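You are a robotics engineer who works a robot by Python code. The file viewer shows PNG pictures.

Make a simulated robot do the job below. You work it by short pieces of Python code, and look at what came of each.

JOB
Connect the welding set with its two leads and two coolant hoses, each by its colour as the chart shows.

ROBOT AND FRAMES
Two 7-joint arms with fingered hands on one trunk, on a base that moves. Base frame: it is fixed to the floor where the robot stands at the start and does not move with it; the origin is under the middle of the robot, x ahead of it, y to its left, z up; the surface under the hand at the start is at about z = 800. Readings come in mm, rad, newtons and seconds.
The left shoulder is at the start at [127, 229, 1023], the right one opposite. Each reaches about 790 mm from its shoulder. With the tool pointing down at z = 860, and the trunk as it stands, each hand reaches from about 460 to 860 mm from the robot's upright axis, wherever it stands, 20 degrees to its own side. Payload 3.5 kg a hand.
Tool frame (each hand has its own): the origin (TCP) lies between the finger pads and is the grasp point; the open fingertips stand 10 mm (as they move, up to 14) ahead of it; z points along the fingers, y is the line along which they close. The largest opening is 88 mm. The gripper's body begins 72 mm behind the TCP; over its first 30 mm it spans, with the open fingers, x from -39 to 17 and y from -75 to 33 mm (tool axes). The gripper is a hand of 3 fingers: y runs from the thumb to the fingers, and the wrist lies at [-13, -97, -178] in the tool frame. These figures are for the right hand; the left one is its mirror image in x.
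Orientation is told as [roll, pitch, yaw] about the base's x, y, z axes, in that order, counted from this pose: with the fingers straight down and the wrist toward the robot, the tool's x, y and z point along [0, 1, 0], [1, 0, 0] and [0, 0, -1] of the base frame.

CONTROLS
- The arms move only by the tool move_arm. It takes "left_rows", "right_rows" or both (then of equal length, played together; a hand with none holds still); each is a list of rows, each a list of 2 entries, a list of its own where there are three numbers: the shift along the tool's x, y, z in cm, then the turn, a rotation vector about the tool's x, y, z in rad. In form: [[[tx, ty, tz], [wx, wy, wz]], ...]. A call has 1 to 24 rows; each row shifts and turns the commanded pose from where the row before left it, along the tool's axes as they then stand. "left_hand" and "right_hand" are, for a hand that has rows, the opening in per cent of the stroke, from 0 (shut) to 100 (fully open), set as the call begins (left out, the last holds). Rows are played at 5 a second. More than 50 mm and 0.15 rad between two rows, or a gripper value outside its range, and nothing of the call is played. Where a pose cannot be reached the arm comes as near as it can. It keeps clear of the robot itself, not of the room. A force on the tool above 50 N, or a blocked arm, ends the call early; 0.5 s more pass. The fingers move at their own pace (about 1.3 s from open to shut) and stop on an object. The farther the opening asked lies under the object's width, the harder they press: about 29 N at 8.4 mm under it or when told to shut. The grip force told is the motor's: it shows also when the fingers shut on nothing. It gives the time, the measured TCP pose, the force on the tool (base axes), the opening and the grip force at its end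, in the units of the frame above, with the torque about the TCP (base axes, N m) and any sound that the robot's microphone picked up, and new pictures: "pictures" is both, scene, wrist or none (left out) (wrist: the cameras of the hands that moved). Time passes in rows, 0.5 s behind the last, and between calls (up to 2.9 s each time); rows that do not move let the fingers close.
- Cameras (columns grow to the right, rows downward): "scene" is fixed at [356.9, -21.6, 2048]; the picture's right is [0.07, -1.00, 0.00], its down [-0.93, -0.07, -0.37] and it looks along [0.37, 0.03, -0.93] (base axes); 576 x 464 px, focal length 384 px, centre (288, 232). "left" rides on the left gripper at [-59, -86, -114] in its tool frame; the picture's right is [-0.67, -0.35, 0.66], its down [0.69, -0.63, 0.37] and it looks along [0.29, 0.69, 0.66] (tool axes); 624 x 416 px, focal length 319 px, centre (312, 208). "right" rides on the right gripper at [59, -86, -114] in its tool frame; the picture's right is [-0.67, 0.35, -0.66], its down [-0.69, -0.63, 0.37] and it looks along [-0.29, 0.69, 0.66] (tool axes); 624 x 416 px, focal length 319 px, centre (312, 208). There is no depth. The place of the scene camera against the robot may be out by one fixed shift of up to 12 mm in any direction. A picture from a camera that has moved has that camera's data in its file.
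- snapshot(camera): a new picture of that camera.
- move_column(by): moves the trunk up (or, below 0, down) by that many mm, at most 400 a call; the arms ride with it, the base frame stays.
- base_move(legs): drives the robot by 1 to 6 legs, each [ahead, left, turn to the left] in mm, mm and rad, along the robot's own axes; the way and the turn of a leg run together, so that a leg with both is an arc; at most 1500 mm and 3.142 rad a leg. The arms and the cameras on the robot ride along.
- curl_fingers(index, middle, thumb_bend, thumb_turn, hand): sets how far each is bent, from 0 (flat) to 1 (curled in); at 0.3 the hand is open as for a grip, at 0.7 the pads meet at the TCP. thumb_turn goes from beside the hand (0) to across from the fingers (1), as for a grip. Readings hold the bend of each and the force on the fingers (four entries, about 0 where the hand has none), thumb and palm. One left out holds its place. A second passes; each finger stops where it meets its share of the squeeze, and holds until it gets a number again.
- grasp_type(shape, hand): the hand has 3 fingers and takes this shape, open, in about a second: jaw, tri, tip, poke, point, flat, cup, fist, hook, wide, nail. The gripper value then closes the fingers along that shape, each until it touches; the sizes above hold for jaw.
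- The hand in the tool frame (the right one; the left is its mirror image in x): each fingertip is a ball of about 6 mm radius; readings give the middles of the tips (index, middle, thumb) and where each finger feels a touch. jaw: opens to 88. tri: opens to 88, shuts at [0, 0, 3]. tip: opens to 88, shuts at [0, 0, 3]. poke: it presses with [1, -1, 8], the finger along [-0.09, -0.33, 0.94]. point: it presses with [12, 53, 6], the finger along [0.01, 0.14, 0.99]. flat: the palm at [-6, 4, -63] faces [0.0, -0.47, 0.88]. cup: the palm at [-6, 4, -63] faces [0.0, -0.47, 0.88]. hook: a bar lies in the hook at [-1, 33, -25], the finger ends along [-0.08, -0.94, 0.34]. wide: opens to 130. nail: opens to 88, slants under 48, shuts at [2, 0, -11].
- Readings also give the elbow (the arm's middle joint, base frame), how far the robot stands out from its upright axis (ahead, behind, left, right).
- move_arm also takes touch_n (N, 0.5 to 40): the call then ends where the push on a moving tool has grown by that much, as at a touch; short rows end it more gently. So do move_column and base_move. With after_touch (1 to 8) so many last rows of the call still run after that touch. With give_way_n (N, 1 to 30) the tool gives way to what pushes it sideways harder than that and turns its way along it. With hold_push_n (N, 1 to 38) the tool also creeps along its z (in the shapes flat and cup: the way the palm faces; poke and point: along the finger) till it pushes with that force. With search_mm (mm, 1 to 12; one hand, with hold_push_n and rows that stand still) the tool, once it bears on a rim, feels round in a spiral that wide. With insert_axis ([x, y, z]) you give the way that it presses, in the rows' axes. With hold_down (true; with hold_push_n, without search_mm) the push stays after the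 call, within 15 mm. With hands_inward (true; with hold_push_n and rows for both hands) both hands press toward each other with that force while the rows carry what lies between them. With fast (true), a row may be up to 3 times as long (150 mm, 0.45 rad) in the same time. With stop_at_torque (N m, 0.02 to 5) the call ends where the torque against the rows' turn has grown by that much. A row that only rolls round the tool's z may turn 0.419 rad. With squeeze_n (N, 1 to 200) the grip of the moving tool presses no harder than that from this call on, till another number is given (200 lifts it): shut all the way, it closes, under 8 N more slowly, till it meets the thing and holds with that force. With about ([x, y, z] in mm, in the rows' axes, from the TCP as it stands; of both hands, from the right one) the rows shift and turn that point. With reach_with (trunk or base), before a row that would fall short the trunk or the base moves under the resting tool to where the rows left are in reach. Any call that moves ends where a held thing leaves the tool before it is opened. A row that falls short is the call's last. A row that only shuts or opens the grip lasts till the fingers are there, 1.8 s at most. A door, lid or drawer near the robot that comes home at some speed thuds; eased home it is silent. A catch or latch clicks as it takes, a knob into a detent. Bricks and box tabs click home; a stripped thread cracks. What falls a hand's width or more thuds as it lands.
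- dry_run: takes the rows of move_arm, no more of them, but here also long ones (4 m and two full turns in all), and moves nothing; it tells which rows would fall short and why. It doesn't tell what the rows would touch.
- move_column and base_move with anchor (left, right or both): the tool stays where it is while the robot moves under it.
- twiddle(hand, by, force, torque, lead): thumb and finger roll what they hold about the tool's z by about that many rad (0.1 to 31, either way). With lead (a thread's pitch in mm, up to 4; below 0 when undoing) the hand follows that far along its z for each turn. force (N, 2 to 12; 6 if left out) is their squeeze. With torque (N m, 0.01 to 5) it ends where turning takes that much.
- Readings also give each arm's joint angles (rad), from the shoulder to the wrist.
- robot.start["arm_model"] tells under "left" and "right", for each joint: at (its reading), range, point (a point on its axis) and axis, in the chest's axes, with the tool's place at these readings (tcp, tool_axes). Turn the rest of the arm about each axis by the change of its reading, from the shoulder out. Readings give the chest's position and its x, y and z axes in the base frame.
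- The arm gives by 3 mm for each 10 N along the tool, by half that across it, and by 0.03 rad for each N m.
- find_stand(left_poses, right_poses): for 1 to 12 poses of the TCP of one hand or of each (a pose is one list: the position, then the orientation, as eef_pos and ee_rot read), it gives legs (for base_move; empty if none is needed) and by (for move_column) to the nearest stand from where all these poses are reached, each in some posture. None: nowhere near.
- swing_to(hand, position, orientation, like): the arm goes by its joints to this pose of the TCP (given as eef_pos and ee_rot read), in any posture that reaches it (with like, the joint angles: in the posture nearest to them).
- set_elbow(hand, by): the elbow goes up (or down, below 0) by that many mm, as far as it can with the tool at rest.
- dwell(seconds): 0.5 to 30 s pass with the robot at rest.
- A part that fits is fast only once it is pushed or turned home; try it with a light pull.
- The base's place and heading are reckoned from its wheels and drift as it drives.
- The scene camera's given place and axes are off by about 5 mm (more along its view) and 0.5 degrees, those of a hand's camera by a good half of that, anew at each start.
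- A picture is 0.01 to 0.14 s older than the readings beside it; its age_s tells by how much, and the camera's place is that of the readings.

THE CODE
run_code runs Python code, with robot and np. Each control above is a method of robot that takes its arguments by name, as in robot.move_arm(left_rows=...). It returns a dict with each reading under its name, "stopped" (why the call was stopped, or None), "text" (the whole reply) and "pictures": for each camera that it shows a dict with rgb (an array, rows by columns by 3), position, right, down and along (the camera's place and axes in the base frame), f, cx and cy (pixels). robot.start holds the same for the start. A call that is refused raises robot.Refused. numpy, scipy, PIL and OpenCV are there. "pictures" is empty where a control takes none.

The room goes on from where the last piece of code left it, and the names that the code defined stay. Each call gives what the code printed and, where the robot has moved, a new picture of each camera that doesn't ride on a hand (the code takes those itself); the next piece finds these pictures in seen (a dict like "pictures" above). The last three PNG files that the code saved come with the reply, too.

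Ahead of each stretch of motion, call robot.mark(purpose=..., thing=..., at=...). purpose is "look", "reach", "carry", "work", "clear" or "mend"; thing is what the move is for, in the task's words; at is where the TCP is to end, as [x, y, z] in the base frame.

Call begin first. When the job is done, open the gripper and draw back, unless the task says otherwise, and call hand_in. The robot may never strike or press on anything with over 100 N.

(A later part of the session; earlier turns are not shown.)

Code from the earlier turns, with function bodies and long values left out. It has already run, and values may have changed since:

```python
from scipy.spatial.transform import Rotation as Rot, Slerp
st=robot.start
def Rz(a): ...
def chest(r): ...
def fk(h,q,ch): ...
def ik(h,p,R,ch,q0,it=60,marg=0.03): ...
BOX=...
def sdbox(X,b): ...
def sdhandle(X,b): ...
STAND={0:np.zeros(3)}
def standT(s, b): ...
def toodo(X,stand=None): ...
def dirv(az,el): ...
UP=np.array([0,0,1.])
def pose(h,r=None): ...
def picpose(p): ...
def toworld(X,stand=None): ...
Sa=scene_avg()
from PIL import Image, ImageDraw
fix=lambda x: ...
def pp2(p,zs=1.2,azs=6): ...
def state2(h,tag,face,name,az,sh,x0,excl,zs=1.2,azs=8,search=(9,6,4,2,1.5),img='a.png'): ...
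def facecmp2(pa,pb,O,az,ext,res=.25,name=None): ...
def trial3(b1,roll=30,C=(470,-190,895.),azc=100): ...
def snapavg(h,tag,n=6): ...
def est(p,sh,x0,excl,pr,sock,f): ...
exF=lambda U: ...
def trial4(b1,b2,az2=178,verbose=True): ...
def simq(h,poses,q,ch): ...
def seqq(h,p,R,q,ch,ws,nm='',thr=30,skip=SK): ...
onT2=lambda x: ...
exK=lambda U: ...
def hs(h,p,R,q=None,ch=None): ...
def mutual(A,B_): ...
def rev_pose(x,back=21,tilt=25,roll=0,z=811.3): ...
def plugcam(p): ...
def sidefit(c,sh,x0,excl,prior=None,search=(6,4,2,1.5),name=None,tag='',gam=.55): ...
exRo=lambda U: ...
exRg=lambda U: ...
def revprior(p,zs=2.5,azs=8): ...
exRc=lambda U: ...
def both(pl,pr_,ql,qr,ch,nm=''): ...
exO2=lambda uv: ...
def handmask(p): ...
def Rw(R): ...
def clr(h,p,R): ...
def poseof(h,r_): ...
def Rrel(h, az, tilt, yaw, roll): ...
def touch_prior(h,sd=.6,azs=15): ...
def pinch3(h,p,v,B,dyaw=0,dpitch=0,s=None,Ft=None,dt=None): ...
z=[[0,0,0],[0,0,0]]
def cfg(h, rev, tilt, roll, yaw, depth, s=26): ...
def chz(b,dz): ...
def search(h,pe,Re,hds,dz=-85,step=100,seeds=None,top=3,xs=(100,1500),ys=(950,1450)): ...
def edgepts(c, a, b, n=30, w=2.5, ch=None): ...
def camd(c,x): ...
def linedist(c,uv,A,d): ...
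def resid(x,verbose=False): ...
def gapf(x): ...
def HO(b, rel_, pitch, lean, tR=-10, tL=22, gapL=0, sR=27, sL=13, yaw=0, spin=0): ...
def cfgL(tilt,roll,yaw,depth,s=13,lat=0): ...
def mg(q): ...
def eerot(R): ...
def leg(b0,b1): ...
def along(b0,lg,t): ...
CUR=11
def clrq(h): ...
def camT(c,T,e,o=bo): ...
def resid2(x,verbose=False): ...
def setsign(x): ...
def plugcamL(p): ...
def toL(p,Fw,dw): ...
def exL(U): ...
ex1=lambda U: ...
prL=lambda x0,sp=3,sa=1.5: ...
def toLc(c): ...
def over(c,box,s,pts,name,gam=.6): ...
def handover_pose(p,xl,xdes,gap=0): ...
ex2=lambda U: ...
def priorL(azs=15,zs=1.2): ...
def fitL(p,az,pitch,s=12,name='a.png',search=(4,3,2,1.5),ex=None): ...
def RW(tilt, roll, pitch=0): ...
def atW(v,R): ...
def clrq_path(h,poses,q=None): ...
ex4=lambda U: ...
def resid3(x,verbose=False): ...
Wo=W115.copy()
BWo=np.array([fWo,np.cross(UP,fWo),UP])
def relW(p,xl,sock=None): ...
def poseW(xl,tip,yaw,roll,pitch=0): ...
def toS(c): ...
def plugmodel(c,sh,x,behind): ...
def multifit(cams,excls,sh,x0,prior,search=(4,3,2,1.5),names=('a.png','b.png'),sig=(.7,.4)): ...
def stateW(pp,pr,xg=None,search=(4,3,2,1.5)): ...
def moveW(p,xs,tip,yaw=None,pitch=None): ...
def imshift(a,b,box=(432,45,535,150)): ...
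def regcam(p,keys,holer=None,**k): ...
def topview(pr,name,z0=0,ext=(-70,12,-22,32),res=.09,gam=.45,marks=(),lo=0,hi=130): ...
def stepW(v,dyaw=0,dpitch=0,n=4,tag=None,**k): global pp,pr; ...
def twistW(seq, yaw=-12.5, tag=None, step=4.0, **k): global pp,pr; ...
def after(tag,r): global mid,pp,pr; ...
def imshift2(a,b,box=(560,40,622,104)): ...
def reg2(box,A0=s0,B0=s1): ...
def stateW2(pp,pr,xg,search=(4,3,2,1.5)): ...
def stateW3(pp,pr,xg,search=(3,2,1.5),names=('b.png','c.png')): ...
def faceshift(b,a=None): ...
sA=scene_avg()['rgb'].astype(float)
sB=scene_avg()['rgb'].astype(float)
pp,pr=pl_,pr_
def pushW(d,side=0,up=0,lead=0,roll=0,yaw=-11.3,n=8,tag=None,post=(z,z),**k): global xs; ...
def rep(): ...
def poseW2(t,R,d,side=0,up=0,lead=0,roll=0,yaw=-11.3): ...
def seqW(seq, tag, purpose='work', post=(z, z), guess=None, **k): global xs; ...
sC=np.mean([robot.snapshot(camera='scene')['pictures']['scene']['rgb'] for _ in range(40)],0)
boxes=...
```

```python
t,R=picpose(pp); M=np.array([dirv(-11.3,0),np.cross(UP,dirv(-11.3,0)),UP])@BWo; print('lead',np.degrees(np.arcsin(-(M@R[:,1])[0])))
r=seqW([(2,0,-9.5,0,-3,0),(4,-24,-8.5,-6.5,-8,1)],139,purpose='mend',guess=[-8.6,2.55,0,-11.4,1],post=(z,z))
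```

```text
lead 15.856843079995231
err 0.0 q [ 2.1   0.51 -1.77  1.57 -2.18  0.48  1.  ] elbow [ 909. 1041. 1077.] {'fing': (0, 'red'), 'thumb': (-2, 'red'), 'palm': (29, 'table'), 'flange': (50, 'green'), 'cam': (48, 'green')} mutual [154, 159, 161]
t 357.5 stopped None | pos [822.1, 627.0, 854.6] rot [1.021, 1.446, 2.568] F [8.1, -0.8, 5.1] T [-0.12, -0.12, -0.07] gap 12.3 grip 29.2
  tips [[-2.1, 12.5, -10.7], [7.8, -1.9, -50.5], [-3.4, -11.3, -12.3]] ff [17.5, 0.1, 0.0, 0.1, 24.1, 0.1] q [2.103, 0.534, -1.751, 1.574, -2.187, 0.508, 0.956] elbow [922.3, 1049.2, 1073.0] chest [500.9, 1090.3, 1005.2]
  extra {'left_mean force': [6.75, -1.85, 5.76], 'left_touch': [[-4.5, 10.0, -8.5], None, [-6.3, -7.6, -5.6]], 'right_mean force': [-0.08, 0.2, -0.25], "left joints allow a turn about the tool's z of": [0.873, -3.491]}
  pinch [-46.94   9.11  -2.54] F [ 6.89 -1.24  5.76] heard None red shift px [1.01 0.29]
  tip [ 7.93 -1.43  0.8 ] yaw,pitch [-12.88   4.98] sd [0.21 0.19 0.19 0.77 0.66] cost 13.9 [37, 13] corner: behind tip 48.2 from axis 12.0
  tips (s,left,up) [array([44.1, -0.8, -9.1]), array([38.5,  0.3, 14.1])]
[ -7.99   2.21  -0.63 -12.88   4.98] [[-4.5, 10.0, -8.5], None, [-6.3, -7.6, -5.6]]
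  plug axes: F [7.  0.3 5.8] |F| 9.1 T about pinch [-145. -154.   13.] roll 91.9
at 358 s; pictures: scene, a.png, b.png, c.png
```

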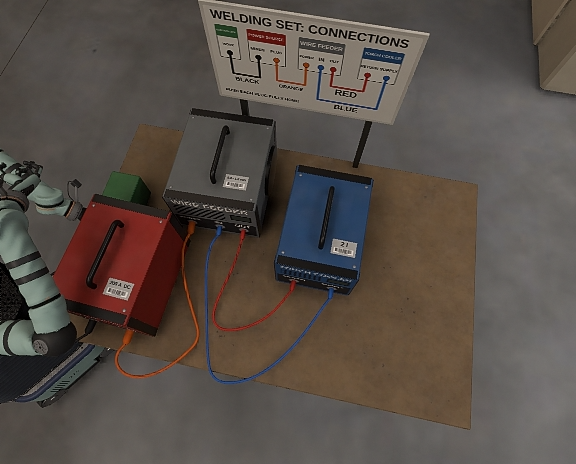

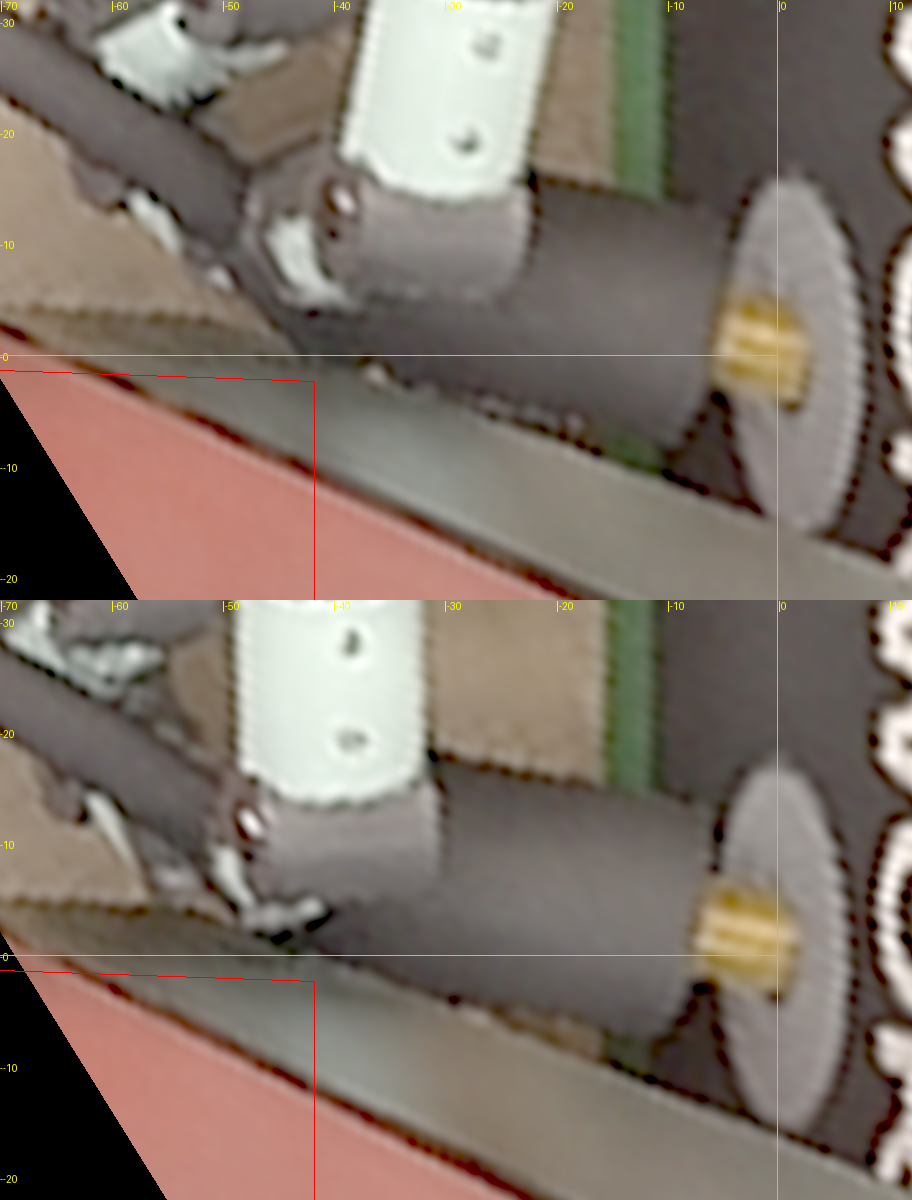

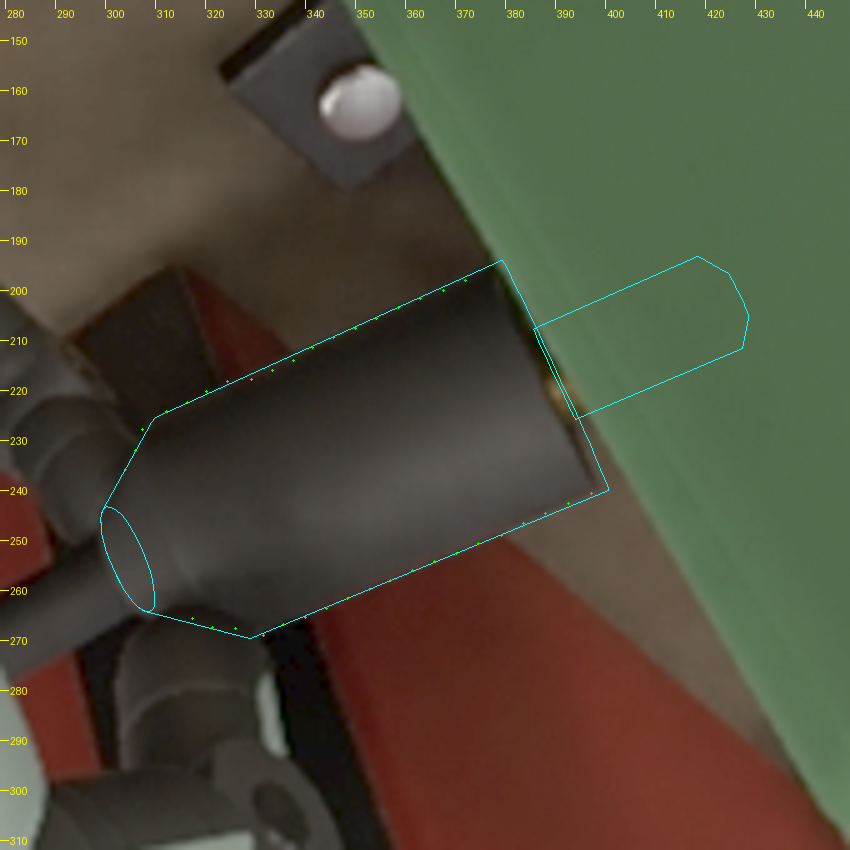

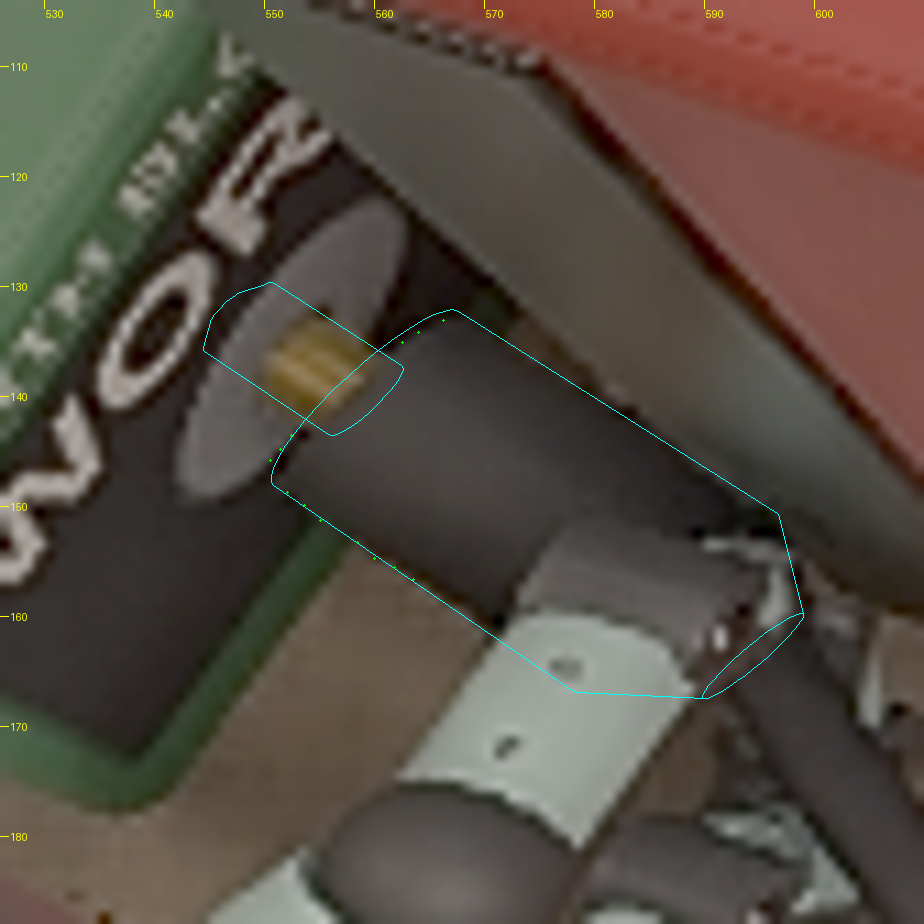

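```python
r=seqW([(3,3.3,-2,3.3,-8,0)],140,purpose='mend',guess=[-8.8,2.55,-.5,-11.6,4],post=(z,z),hand=0,squeeze_n=6)
```

```text
err 0.0 q [ 2.1   0.51 -1.76  1.58 -2.41  0.59  1.02] elbow [ 918. 1041. 1071.] {'fing': (5, 'red'), 'thumb': (3, 'red'), 'palm': (30, 'table'), 'cam': (58, 'green')} mutual [162, 164]
t 358.7 stopped None | pos [818.0, 625.4, 856.3] rot [-0.576, 1.529, 0.966] F [0.9, 1.2, -4.1] T [-0.02, 0.07, -0.04] gap 9.3 grip 6.8
  tips [[-1.6, 12.4, -11.6], [7.8, -1.9, -50.5], [-1.3, -7.5, -11.6]] ff [5.4, 0.0, 0.0, 0.1, 2.3, 0.0] q [2.101, 0.518, -1.745, 1.606, -2.416, 0.609, 1.023] elbow [916.1, 1043.1, 1073.3] chest [500.4, 1089.9, 1005.2]
  extra {'left_mean force': [0.94, 0.94, -4.17], 'left_touch': [[-3.3, 8.8, -12.4], None, [-4.9, -3.0, -12.1]], 'right_mean force': [0.4, -0.35, 0.19], "left joints allow a turn about the tool's z of": [0.698, -0.349]}
  pinch [-51.35  10.1   -1.9 ] F [ 0.85  1.02 -4.17] heard None red shift px [0.04 0.25]
  tip [ 7.12 -0.92  0.53] yaw,pitch [-12.01   1.94] sd [0.12 0.15 0.16 0.54 0.51] cost 12.6 [56, 17] corner: behind tip 47.4 from axis 11.6
  tips (s,left,up) [array([44.4, -1.6, -9.9]), array([44.3, -2.5,  9.9])]
[ -8.92   2.49  -0.03 -12.01   1.94] [[-3.3, 8.8, -12.4], None, [-4.9, -3.0, -12.1]]
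  plug axes: F [ 0.6  1.2 -4.2] |F| 4.4 T about pinch [  7.  69. -31.] roll 92.3
at 359 s; pictures: scene, a.png, b.png, c.png
```

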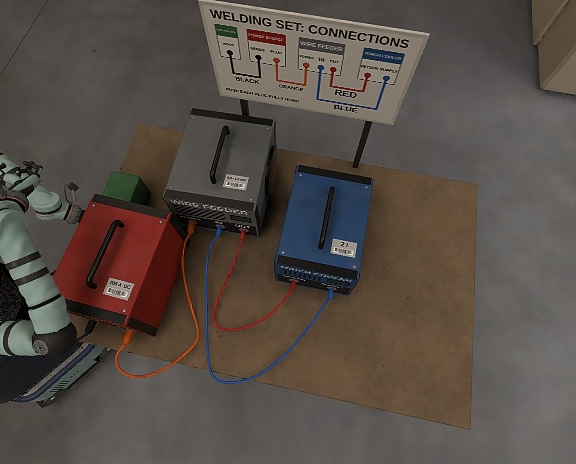

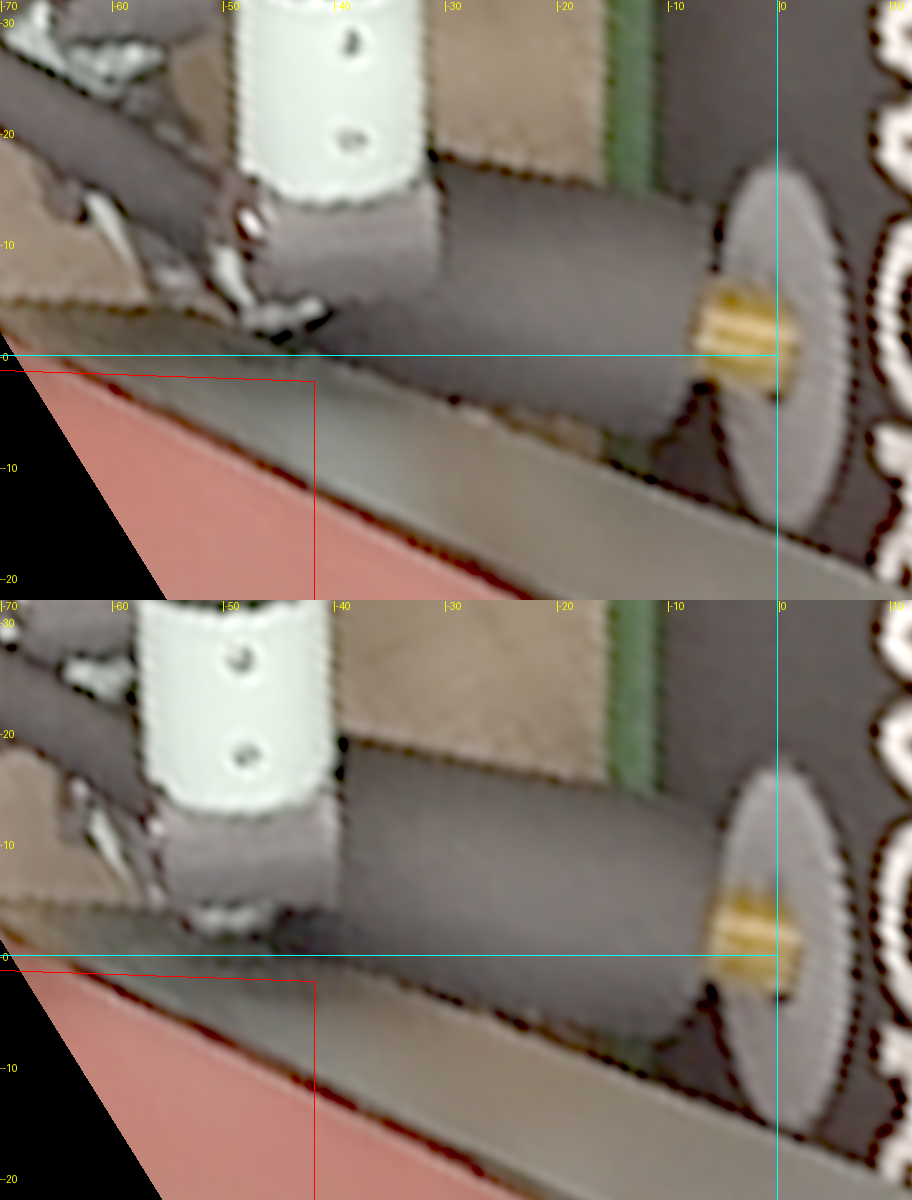

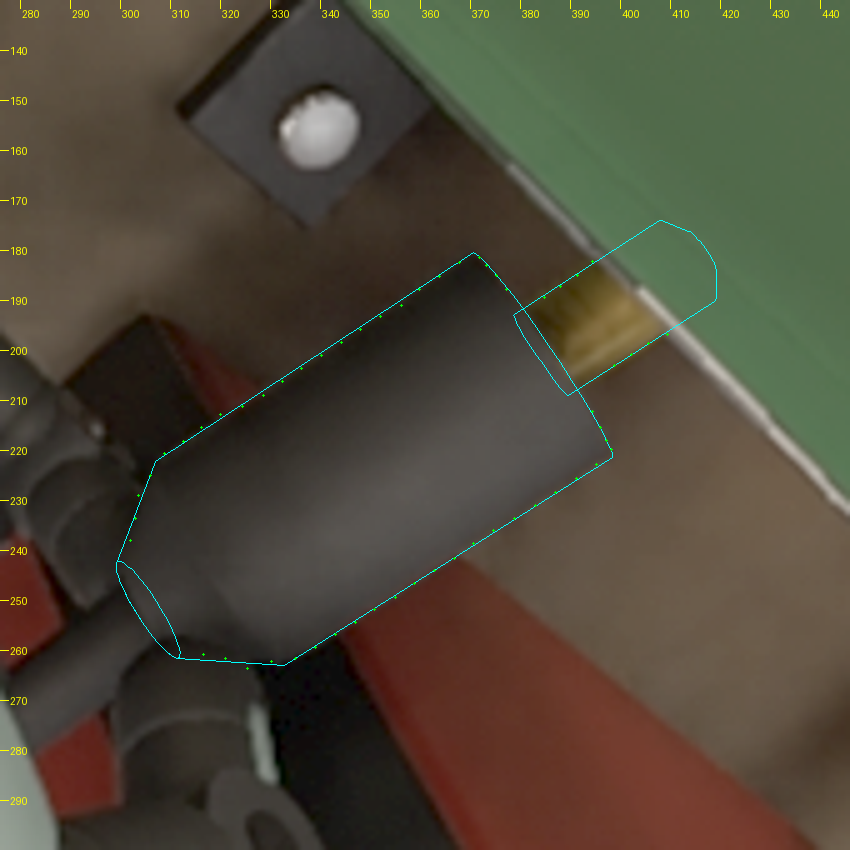

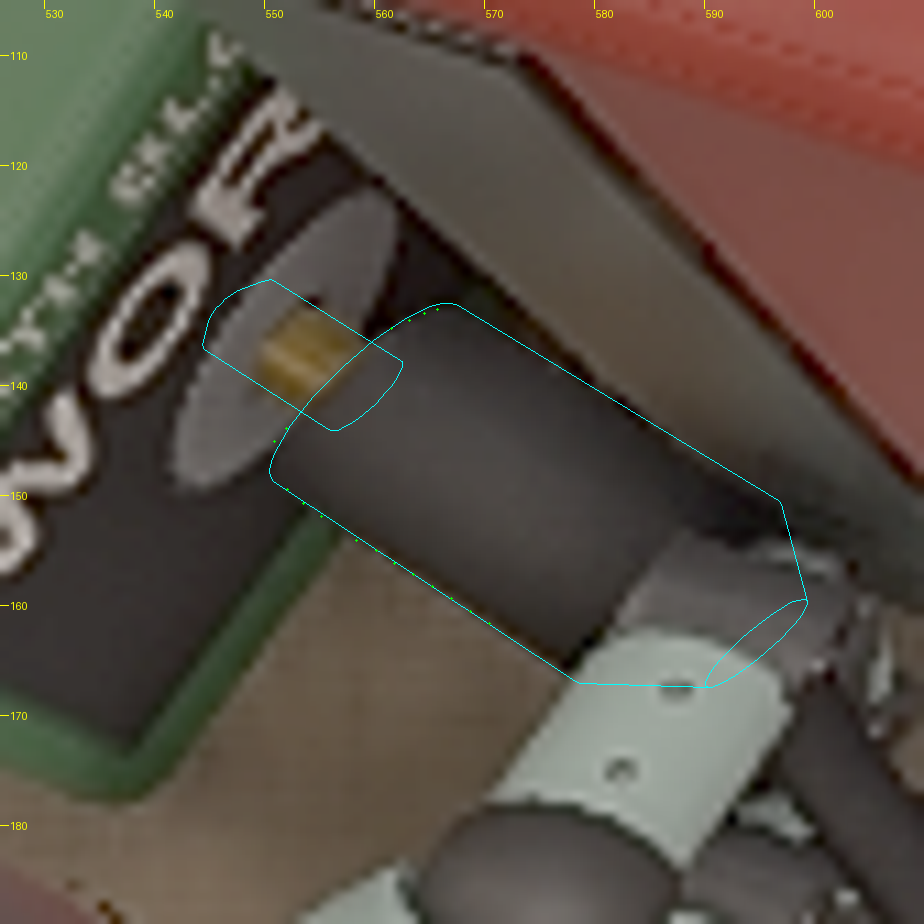

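```python
r=seqW([(1,0,0,0,0,0),(4,20,0,-.5,3,0),(3,20.5,12,-.5,3,0),(3,21,-2,-.5,3,0),(3,21,12.5,-.5,3,0),(3,21.5,-2,-.5,3,0),(3,21.5,13,-.5,3,0),(2,22,-1,-.5,3,0)],141,guess=[-7.8,2.4,0,-11.5,0],post=(z,z),hand=0,squeeze_n=200)
```

```text
err 0.0 q [ 2.11  0.52 -1.79  1.5  -2.17  0.47  0.9 ] elbow [ 918. 1042. 1074.] {'fing': (5, 'red'), 'thumb': (3, 'red'), 'palm': (27, 'green'), 'flange': (49, 'green'), 'cam': (52, 'green')} mutual [164, 161, 166, 161, 166, 161, 167, 161]
t 363.7 stopped None | pos [823.7, 621.1, 857.1] rot [0.704, 1.51, 2.245] F [-36.2, 8.9, -5.8] T [0.05, 0.36, 0.41] gap 7.0 grip 29.0
  tips [[-2.4, 13.6, -8.9], [6.8, -1.7, -50.1], [2.6, -2.6, -14.1]] ff [34.4, 0.0, 0.1, 0.0, 18.1, 0.0] q [2.114, 0.522, -1.778, 1.55, -2.243, 0.497, 0.972] elbow [915.9, 1046.2, 1075.9] chest [494.3, 1089.1, 1005.5]
  extra {'left_mean force': [-36.84, 8.6, -7.51], 'left_touch': [[-3.5, 12.4, -10.4], None, [1.3, 0.2, -14.2]], 'right_mean force': [-0.05, -0.35, -0.23], "left joints allow a turn about the tool's z of": [0.698, -3.665]}
  pinch [-48.18   6.72  -5.02] F [-37.46   5.29  -7.51] heard None red shift px [-3.4  -0.71]
  tip [ 7.73 -1.37  0.57] yaw,pitch [-12.74   3.53] sd [0.14 0.18 0.19 0.68 0.63] cost 10.4 [42, 15] corner: behind tip 48.0 from axis 11.9
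  tips (s,left,up) [array([38.3, -6.5, -9.9]), array([42.8, -3.5,  7. ])]
[ -8.23   2.24  -0.44 -12.74   3.53] [[-3.5, 12.4, -10.4], None, [1.3, 0.2, -14.2]]
  plug axes: F [-37.7  -3.1  -7.5] |F| 38.6 T about pinch [ 37. 198. -23.] roll 92.0
at 364 s; pictures: scene, a.png, b.png, c.png
```

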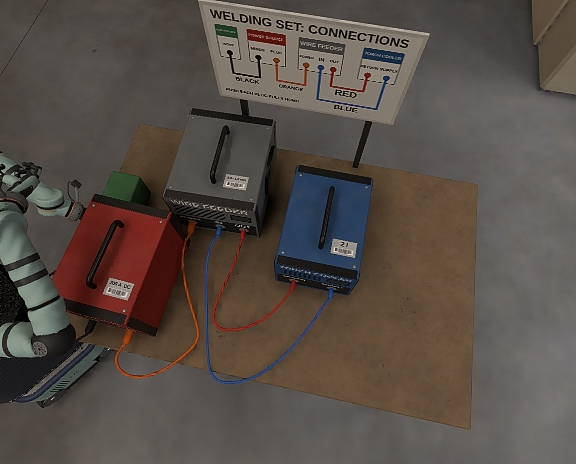

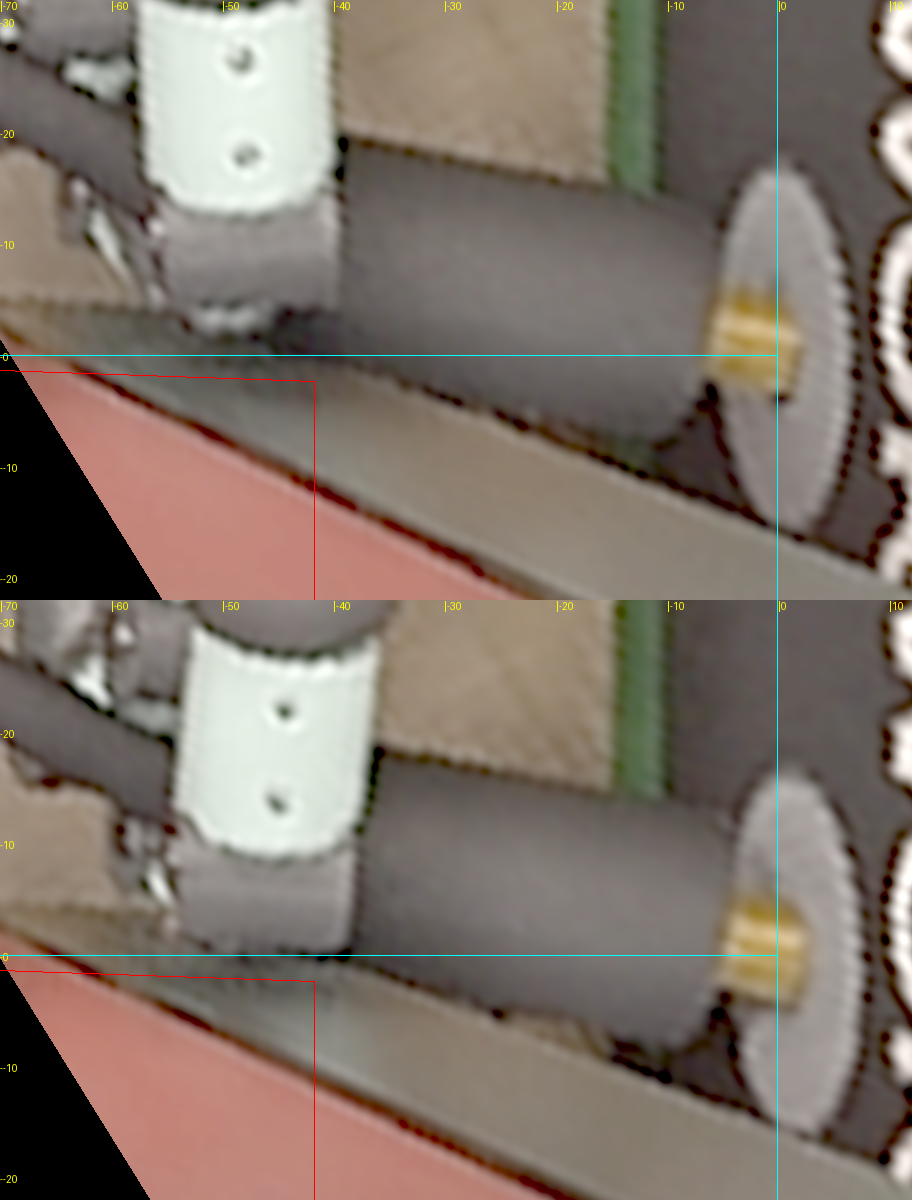

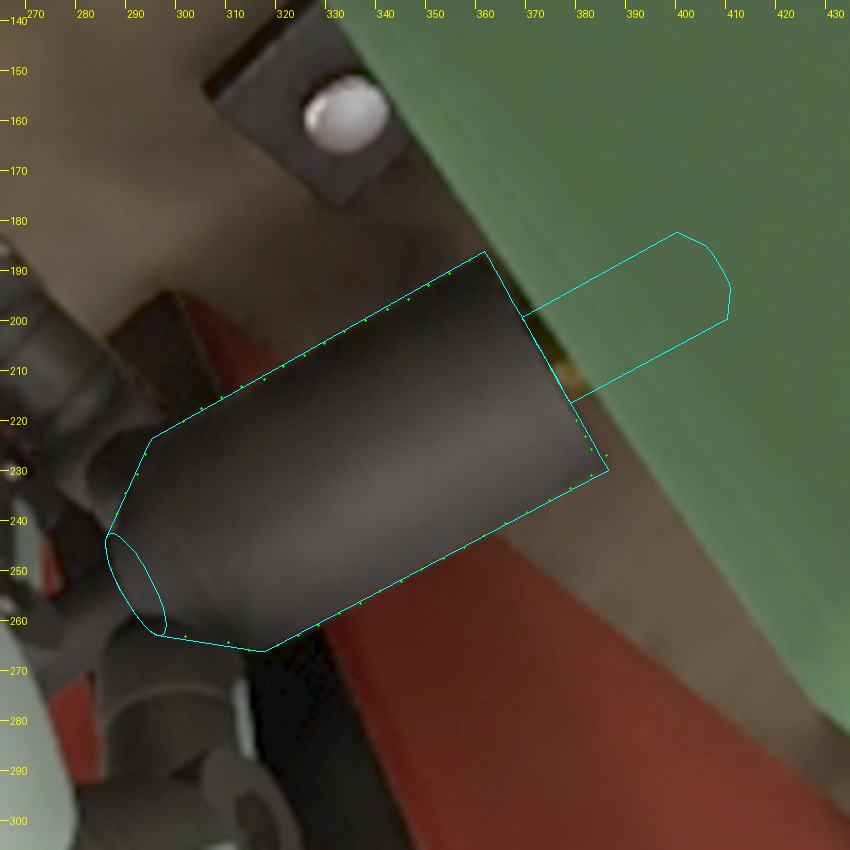

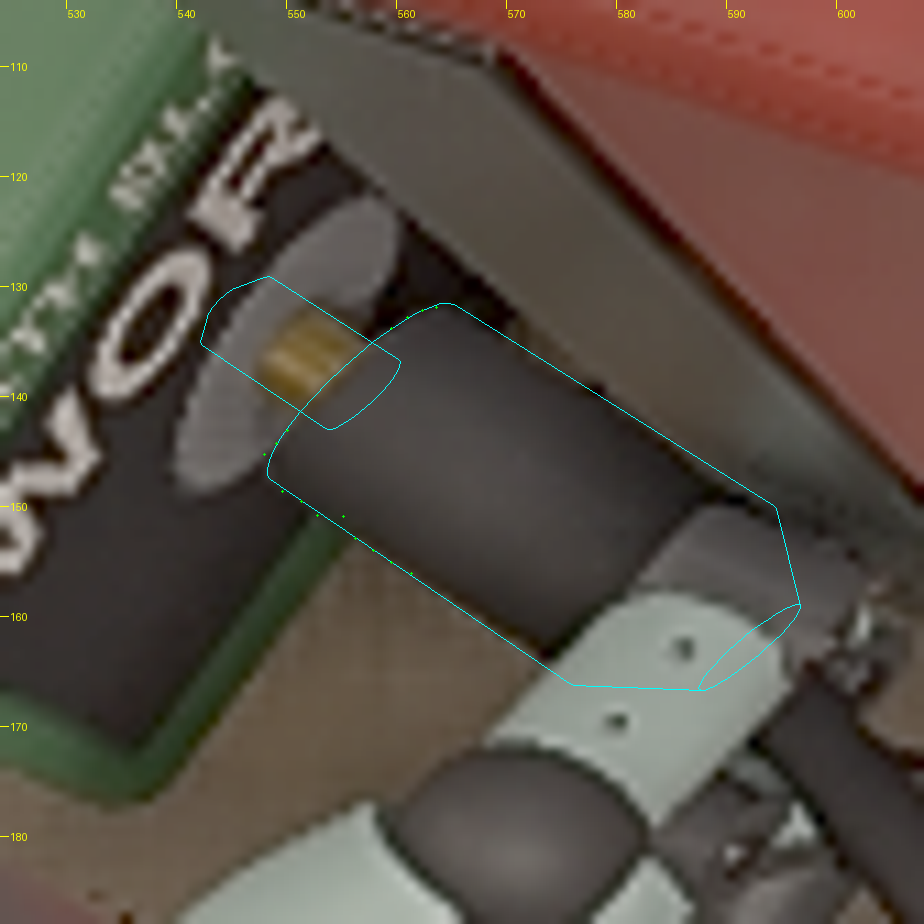

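```python
r=seqW([(3,-.5,13,1,0,0)],142,guess=[-8.0,2.6,0,-14,2],post=(z,z))
```

```text
err 0.0 q [ 2.1   0.56 -1.78  1.59 -2.29  0.51  0.99] elbow [ 920. 1052. 1077.] {'fing': (10, 'red'), 'thumb': (8, 'red'), 'palm': (31, 'table')} mutual [165, 166]
t 364.9 stopped None | pos [826.3, 625.3, 858.2] rot [0.768, 1.511, 2.307] F [-40.0, -8.6, -6.9] T [-0.1, 0.44, 0.34] gap 2.2 grip 29.0
  tips [[-0.9, 14.7, -8.2], [7.7, -2.2, -49.0], [3.3, -3.0, -12.0]] ff [37.7, 0.0, 0.0, 0.0, 19.2, 0.1] q [2.105, 0.553, -1.766, 1.588, -2.276, 0.506, 0.986] elbow [924.1, 1052.7, 1073.2] chest [493.4, 1085.4, 1006.3]
  extra {'left_mean force': [-38.99, -8.72, -7.12], 'left_touch': [[-2.8, 13.1, -7.8], None, [2.1, -0.6, -10.9]], 'right_mean force': [-0.14, -0.59, -0.19], "left joints allow a turn about the tool's z of": [0.698, -0.175]}
  pinch [-47.62   9.18  -3.72] F [-38.06 -12.15  -7.12] heard None red shift px [-4.44  0.28]
  tip [ 7.87 -0.95  0.44] yaw,pitch [-11.84   2.03] sd [0.18 0.18 0.19 0.8  0.67] cost 8.6 [37, 13] corner: behind tip 48.2 from axis 11.5
  tips (s,left,up) [array([ 39.1,  -2.3, -10.8]), array([42.7, -0.3,  7.4])]
[ -8.17   2.42  -0.14 -11.84   2.03] [[-2.8, 13.1, -7.8], None, [2.1, -0.6, -10.9]]
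  plug axes: F [-34.8 -19.7  -7.1] |F| 40.6 T about pinch [-50. 235. -74.] roll 91.8
at 366 s; pictures: scene, a.png, b.png, c.png
```

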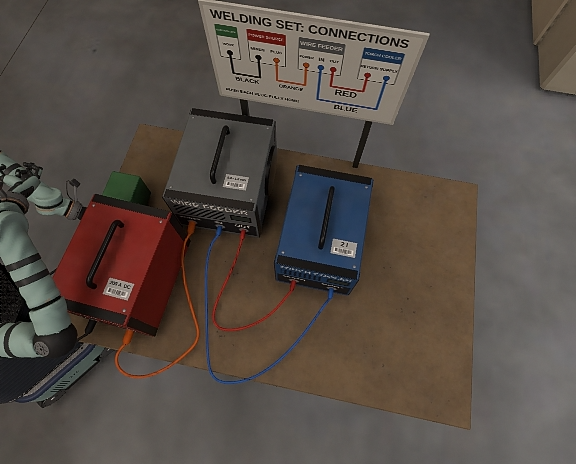

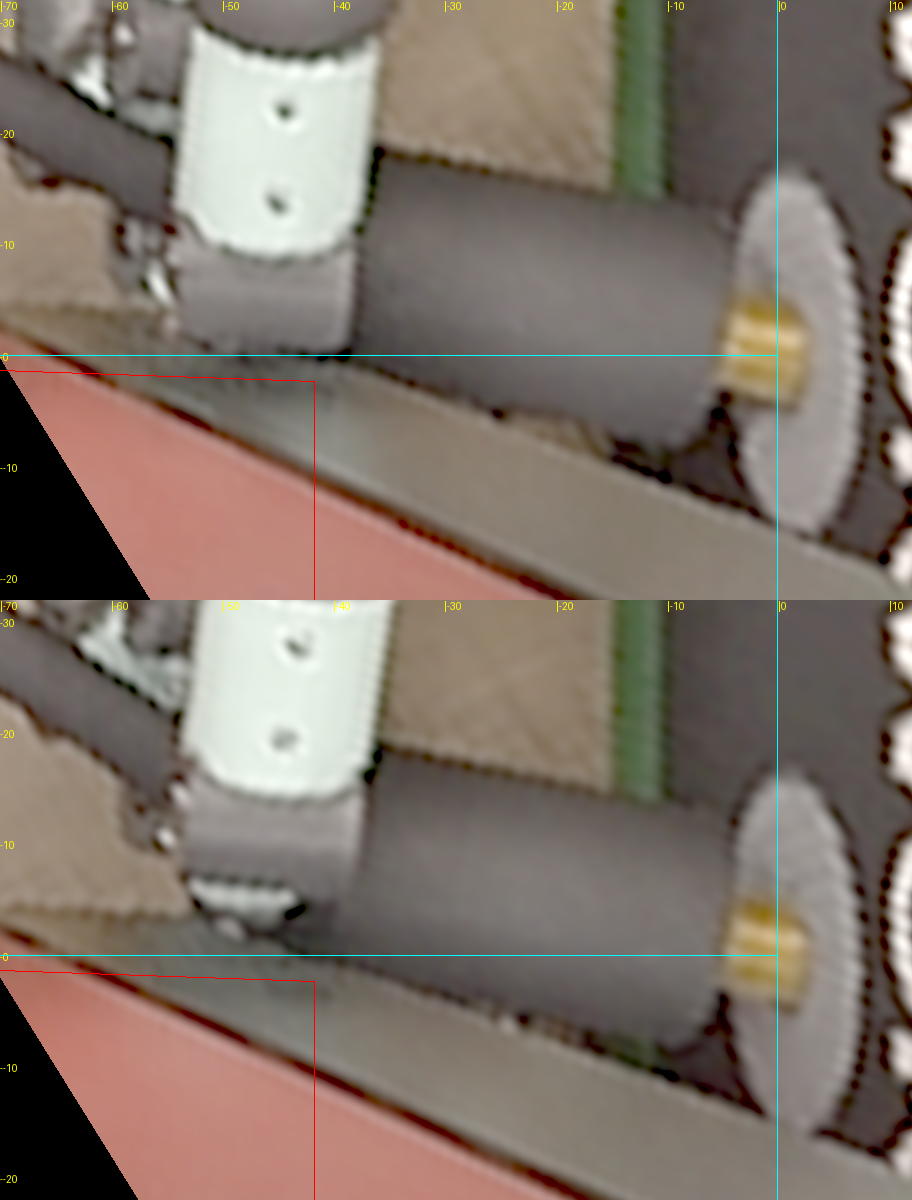

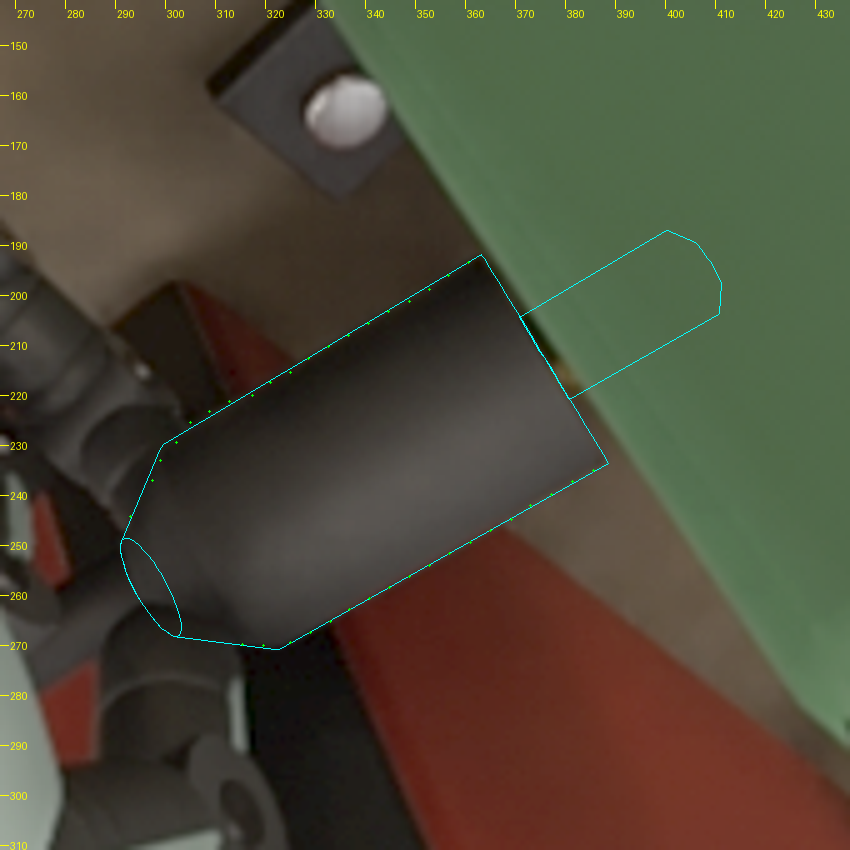

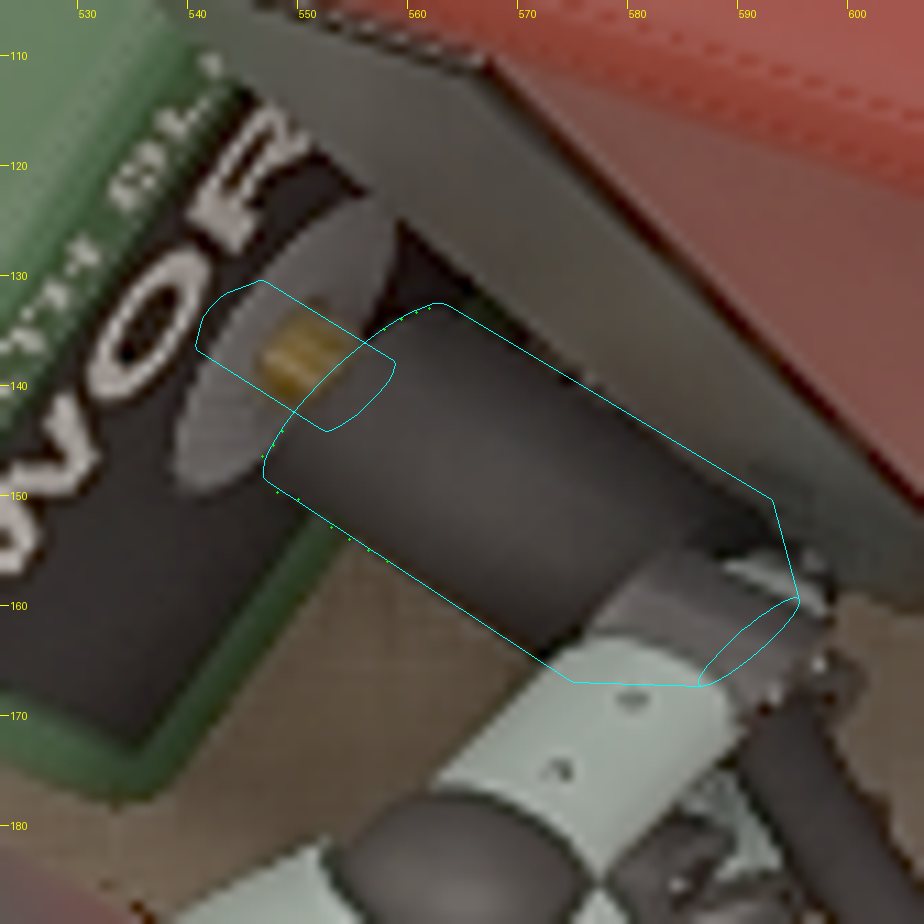

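```python
p_,R_=pose('right'); q=np.array(st['right_joint angles']); ch=chest(st); print(p_,R_,q); print(fk('right',q,ch)[2].round())
pL_,RL_=pose('left'); print(pL_,RL_,fk('left',np.array(st['left_joint angles']),ch)[2].round())
print([ (j['range']) for j in robot.start['arm_model']['right']['joints']] if 'joints' in robot.start['arm_model']['right'] else robot.start['arm_model']['right'])
print(clrq('right'))
```

```text
[ 817.01  752.22 1199.94] [[ 0.45  0.6   0.66]
 [-0.47 -0.48  0.74]
 [ 0.76 -0.64  0.07]] [ 1.81  1.3  -0.63  1.91 -1.66  1.09 -1.  ]
[[ 413.  929.  993.]
 [ 395.  866. 1009.]
 [ 396.  777. 1025.]
 [ 420.  573. 1080.]
 [ 493.  588. 1140.]
 [ 632.  674. 1245.]
 [ 681.  691. 1227.]]
[826.12 626.48 857.29] [[-1.   -0.04 -0.03]
 [ 0.03  0.04 -1.  ]
 [ 0.04 -1.   -0.04]] [[ 628. 1200.  996.]
 [ 685. 1230. 1018.]
 [ 758. 1182. 1040.]
 [ 917. 1047. 1079.]
 [ 902.  957. 1048.]
 [ 820.  801.  967.]
 [ 817.  758.  932.]]
{'at': [2.76321, 1.53624, -1.29172, 1.90573, -2.11412, 2.37051, -3.01139], 'range': [[-1.15192, 2.96706], [-0.40143, 2.56563], [-2.56563, 2.56563], [0.03491, 2.51327], [-2.86234, 2.86234], [-2.86234, 2.86234], [-3.00197, 3.00197]], 'point': [[35.9, -172.4, 0.3], [43.1, -228.4, 37.1], [53.9, -301.8, 88.7], [81.2, -456.1, 232.6], [88.2, -398.1, 308.7], [94.6, -239.5, 420.9], [140.7, -239.5, 390.9]], 'axis': [[-0.0013, -0.9552, 0.2961], [0.9306, -0.1096, -0.3494], [0.119, -0.8119, 0.5715], [-0.99, -0.0527, 0.1312], [0.0331, 0.8159, 0.5772], [0.3578, 0.8585, -0.3675], [0.8379, -0.0003, -0.5458]], 'slides': [False, False, False, False, False, False, False], 'tcp': [246.3, -226.9, 286.7], 'tool_axes': [[0.0001, 1.0, -0.0003], [0.9402, 0.0, 0.3407], [0.3407, -0.0003, -0.9402]]}
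{'fing': (139, 'red'), 'thumb': (178, 'red'), 'palm': (137, 'red'), 'flange': (152, 'red'), 'cam': (220, 'red'), 'wrist': (152, 'red'), 'upper': (25, 'red'), 'fore': (23, 'red')}
at 369 s; pictures: none, as the robot has not moved
```

```python
nW=Rz(-9.95)@np.array([0,1.,0]); aW=Rz(-9.95)@np.array([1.,0,0])          # wall's outward normal and its run, world
cW0=np.array([*BOX['red'][0],0])+aW*330.6+nW*240; print('rear-left corner world',cW0,'odom',toodo(cW0+[0,0,855]),'from socket',Wo+BWo.T@[-41.7,-1.9,0])
Rod=standT(STAND[CUR],st['robot x, y, heading'])[0].T; nO=Rod@nW; aO=Rod@aW; cO=Wo+BWo.T@[-41.7,-1.9,0]; cO[2]=0; print(nO,aO)
q0=np.array(st['right_joint angles']); p0,R0r=pose('right'); ch=chest(st); HL=hs('left',*pose('left'),np.array(st['left_joint angles']),ch)
def armclr(p,R,q):
    H=hs('right',p,R,q,ch); n,X,r_=H; Xw=np.array([toworld(a) for a in X]); d=np.minimum(sdbox(Xw,BOX['red']),sdhandle(Xw,BOX['red']))-r_; n=np.array(n)
    big=np.isin(n,['flange','cam','wrist']); arm=np.isin(n,['upper','fore'])
    return d[big].min(),d[arm].min(),mutual(H,HL)[0]
out=[]; rs=np.random.default_rng(0)
for az in (-100,-80,-60,-40):
  for el in (-20,-35,-50,-65):
    zt=dirv(az,el)
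    for ro in range(-120,121,30):
        y0=-UP-zt*(-UP@zt); y0/=np.linalg.norm(y0); y=Rot.from_rotvec(zt*np.radians(ro)).apply(y0); Rr=np.array([np.cross(y,zt),y,zt]).T
        K=np.array([[0,20,-22],[0,-25,-25.]])@Rr.T; i=np.argmin(K@nO-[12,14]); pc=cO-aO*60+UP*1005; p=pc+nO*[12,14][i]-K[i]
        best=None
        for tr_ in range(7):
            q,e=ik('right',p,Rr,ch,q0+(rs.normal(size=7)*.5 if tr_ else 0),it=80,marg=.2)
            if e>1: continue
            c=armclr(p,Rr,q)
            if c[0]>20 and c[1]>35 and c[2]>35:
                cost=np.abs(q-q0).max()+.3*np.abs(q-q0).sum()
                if best is None or cost<best[0]: best=(cost,az,el,ro,q,c,p,Rr,i)
        if best: out.append(best)
out.sort(key=lambda a:a[0])
for o in out[:14]: print(round(o[0],2),o[1:4],o[4].round(2),np.round(o[5]),'knuckle',o[8],'rot',round(Rot.from_matrix(R0r.T@o[7]).magnitude(),2),'elbow',fk('right',o[4],ch)[2][3].round())
```

```text
rear-left corner world [829.24 583.4    0.  ] odom [831.05 623.87 855.  ] from socket [831.09 624.32 855.5 ]
[0.13 0.99 0.  ] [ 0.99 -0.13  0.  ]
2.47 (-40, -35, -30) [ 2.36  1.04 -1.58  1.77 -2.23  2.1   0.1 ] [81. 41. 85.] knuckle 0 rot 1.77 elbow [ 499.  627. 1167.]
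2.5 (-40, -50, -30) [ 2.43  0.96 -1.73  1.54 -2.    2.14 -0.15] [77. 52. 91.] knuckle 0 rot 1.9 elbow [ 518.  646. 1182.]
2.57 (-40, -65, -90) [ 2.54  0.87 -1.88  1.75 -2.31  2.24 -1.02] [91. 72. 56.] knuckle 0 rot 1.65 elbow [ 532.  672. 1203.]
2.57 (-40, -65, -120) [ 2.44  1.   -1.75  2.02 -2.66  2.26 -1.35] [88. 53. 45.] knuckle 0 rot 1.63 elbow [ 505.  640. 1183.]
2.6 (-40, -35, -60) [ 2.44  0.95 -1.74  1.87 -2.49  2.24 -0.25] [91. 53. 58.] knuckle 0 rot 1.62 elbow [ 521.  648. 1183.]
2.62 (-40, -50, -90) [ 2.46  0.91 -1.79  1.91 -2.61  2.34 -0.83] [94. 57. 47.] knuckle 0 rot 1.61 elbow [ 528.  656. 1187.]
2.62 (-40, -65, -30) [ 2.37  1.   -1.72  1.55 -1.97  2.34 -0.34] [53. 41. 95.] knuckle 1 rot 2.04 elbow [ 511.  633. 1168.]
2.69 (-40, -50, 0) [ 2.3   1.15 -1.58  1.72 -1.76  1.89  0.45] [49. 38. 72.] knuckle 1 rot 2.17 elbow [ 471.  609. 1152.]
2.7 (-60, -65, -30) [ 2.4   0.95 -1.79  1.46 -1.82  2.32 -0.03] [52. 44. 84.] knuckle 1 rot 2.31 elbow [ 522.  642. 1173.]
2.71 (-40, -65, -60) [ 2.48  0.83 -1.84  1.48 -2.17  2.37 -0.81] [81. 63. 81.] knuckle 0 rot 1.8 elbow [ 547.  671. 1189.]
2.74 (-40, -50, -60) [ 2.37  0.91 -1.64  1.69 -2.46  2.41 -0.6 ] [87. 43. 72.] knuckle 0 rot 1.7 elbow [ 533.  646. 1169.]
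2.79 (-40, -20, -30) [ 2.35  1.09 -1.58  1.97 -2.43  2.02  0.35] [82. 42. 76.] knuckle 0 rot 1.66 elbow [ 486.  620. 1165.]
2.81 (-60, -65, -120) [ 2.52  0.82 -1.89  1.79 -2.53  2.4  -1.25] [96. 71. 42.] knuckle 0 rot 1.77 elbow [ 545.  678. 1199.]
2.85 (-40, -20, -60) [ 2.5   0.94 -1.85  2.02 -2.62  2.16  0.05] [94. 62. 43.] knuckle 0 rot 1.57 elbow [ 518.  655. 1194.]
at 372 s; pictures: none, as the robot has not moved
```

```python
FIST=np.array([[3,15,-27,8],[3,32,-42,8],[-9,15,-27,8],[-11,32,-42,8],[4,25,-62,10],[-13,25,-65,10],[8,-25,-19,9],[1,-36,-48,10],[-6,8,-80,22.]])
out=[]
for az in (-80,-65,-50,-35):
  for el in (-20,-30,-40,-50):
    zt=dirv(az,el)
    for ro in range(-75,31,15):
        y0=-UP-zt*(-UP@zt); y0/=np.linalg.norm(y0); y=Rot.from_rotvec(zt*np.radians(ro)).apply(y0); Rr=np.array([np.cross(y,zt),y,zt]).T
        K=FIST[:,:3]@Rr.T; g=K@nO-FIST[:,3]; i=np.argmin(g)
        if i>3 or g[4:].min()-g[i]<5: continue
        pc=cO-aO*55+UP*1008; p=pc+nO*FIST[i,3]-K[i]; best=None
        for tr_ in range(6):
            q,e=ik('right',p,Rr,ch,np.array([2.45,.93,-1.75,1.7,-2.2,2.2,0])+(rs.normal(size=7)*.25 if tr_ else 0),it=80,marg=.25)
            if e>1: continue
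            c=armclr(p,Rr,q)
            if c[0]>25 and c[1]>50 and c[2]>40:
                cost=np.abs(q-q0).max()+.3*np.abs(q-q0).sum()
                if best is None or cost<best[0]: best=(cost,az,el,ro,q,c,p,Rr,i)
        if best: out.append(best)
out.sort(key=lambda a:a[0])
for o in out[:10]:
    qa,e=ik('right',o[6]+nO*35,o[7],ch,o[4]); w=[]
    for u in np.linspace(0,1,16):
        q=q0+(qa-q0)*u; p,Rr,_,_=fk('right',q,ch); Xw=np.array([toworld(a) for a in FIST[:,:3]@Rr.T+p]); w.append((*armclr(p,Rr,q),(sdbox(Xw,BOX['red'])-FIST[:,3]).min()))
    print(round(o[0],2),o[1:4],o[4].round(2),np.round(o[5]),'knuckle',o[8],'u',(o[7].T@-nO).round(2),'way',np.min(w,0).round(),'elbow',fk('right',o[4],ch)[2][3].round())
```

```text
2.49 (-35, -40, -45) [ 2.42  0.93 -1.73  1.67 -2.23  2.05 -0.2 ] [79. 50. 74.] knuckle 1 u [0.84 0.41 0.36] way [108.  10.  34.  35.] elbow [ 526.  649. 1180.]
2.51 (-35, -30, -45) [ 2.43  0.97 -1.72  1.8  -2.34  1.99 -0.01] [81. 50. 68.] knuckle 1 u [0.79 0.46 0.4 ] way [112.  12.  34.  35.] elbow [ 516.  643. 1180.]
2.52 (-35, -40, -60) [ 2.42  0.9  -1.75  1.76 -2.4   2.13 -0.36] [84. 50. 54.] knuckle 1 u [0.7  0.62 0.36] way [116.   8.  27.  35.] elbow [ 533.  652. 1179.]
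2.54 (-35, -50, -75) [ 2.44  0.87 -1.8   1.76 -2.42  2.18 -0.66] [87. 55. 44.] knuckle 1 u [0.57 0.76 0.3 ] way [120.   7.  15.  35.] elbow [ 540.  660. 1183.]
2.54 (-35, -50, -60) [ 2.44  0.86 -1.78  1.64 -2.27  2.16 -0.52] [81. 55. 62.] knuckle 1 u [0.75 0.59 0.3 ] way [112.   7.  25.  35.] elbow [ 541.  661. 1183.]
2.55 (-35, -50, -45) [ 2.44  0.87 -1.78  1.53 -2.12  2.12 -0.38] [75. 54. 78.] knuckle 1 u [0.88 0.37 0.3 ] way [103.   8.  32.  35.] elbow [ 539.  659. 1182.]
2.59 (-35, -30, -60) [ 2.43  0.93 -1.76  1.86 -2.52  2.1  -0.18] [86. 51. 46.] knuckle 1 u [0.64 0.65 0.4 ] way [119.  10.  26.  35.] elbow [ 527.  650. 1180.]
2.63 (-35, -20, -45) [ 2.43  0.99 -1.74  1.91 -2.48  1.96  0.16] [82. 51. 60.] knuckle 1 u [0.74 0.51 0.44] way [114.  14.  33.  35.] elbow [ 509.  640. 1180.]
2.73 (-50, -50, -60) [ 2.48  0.84 -1.85  1.57 -2.22  2.29 -0.43] [79. 63. 70.] knuckle 0 u [0.82 0.38 0.44] way [109.   8.  26.  35.] elbow [ 545.  670. 1191.]
2.76 (-50, -40, -60) [ 2.45  0.87 -1.79  1.69 -2.4   2.31 -0.29] [83. 56. 57.] knuckle 0 u [0.74 0.42 0.52] way [115.   8.  29.  35.] elbow [ 541.  662. 1184.]
at 372 s; pictures: none, as the robot has not moved
```

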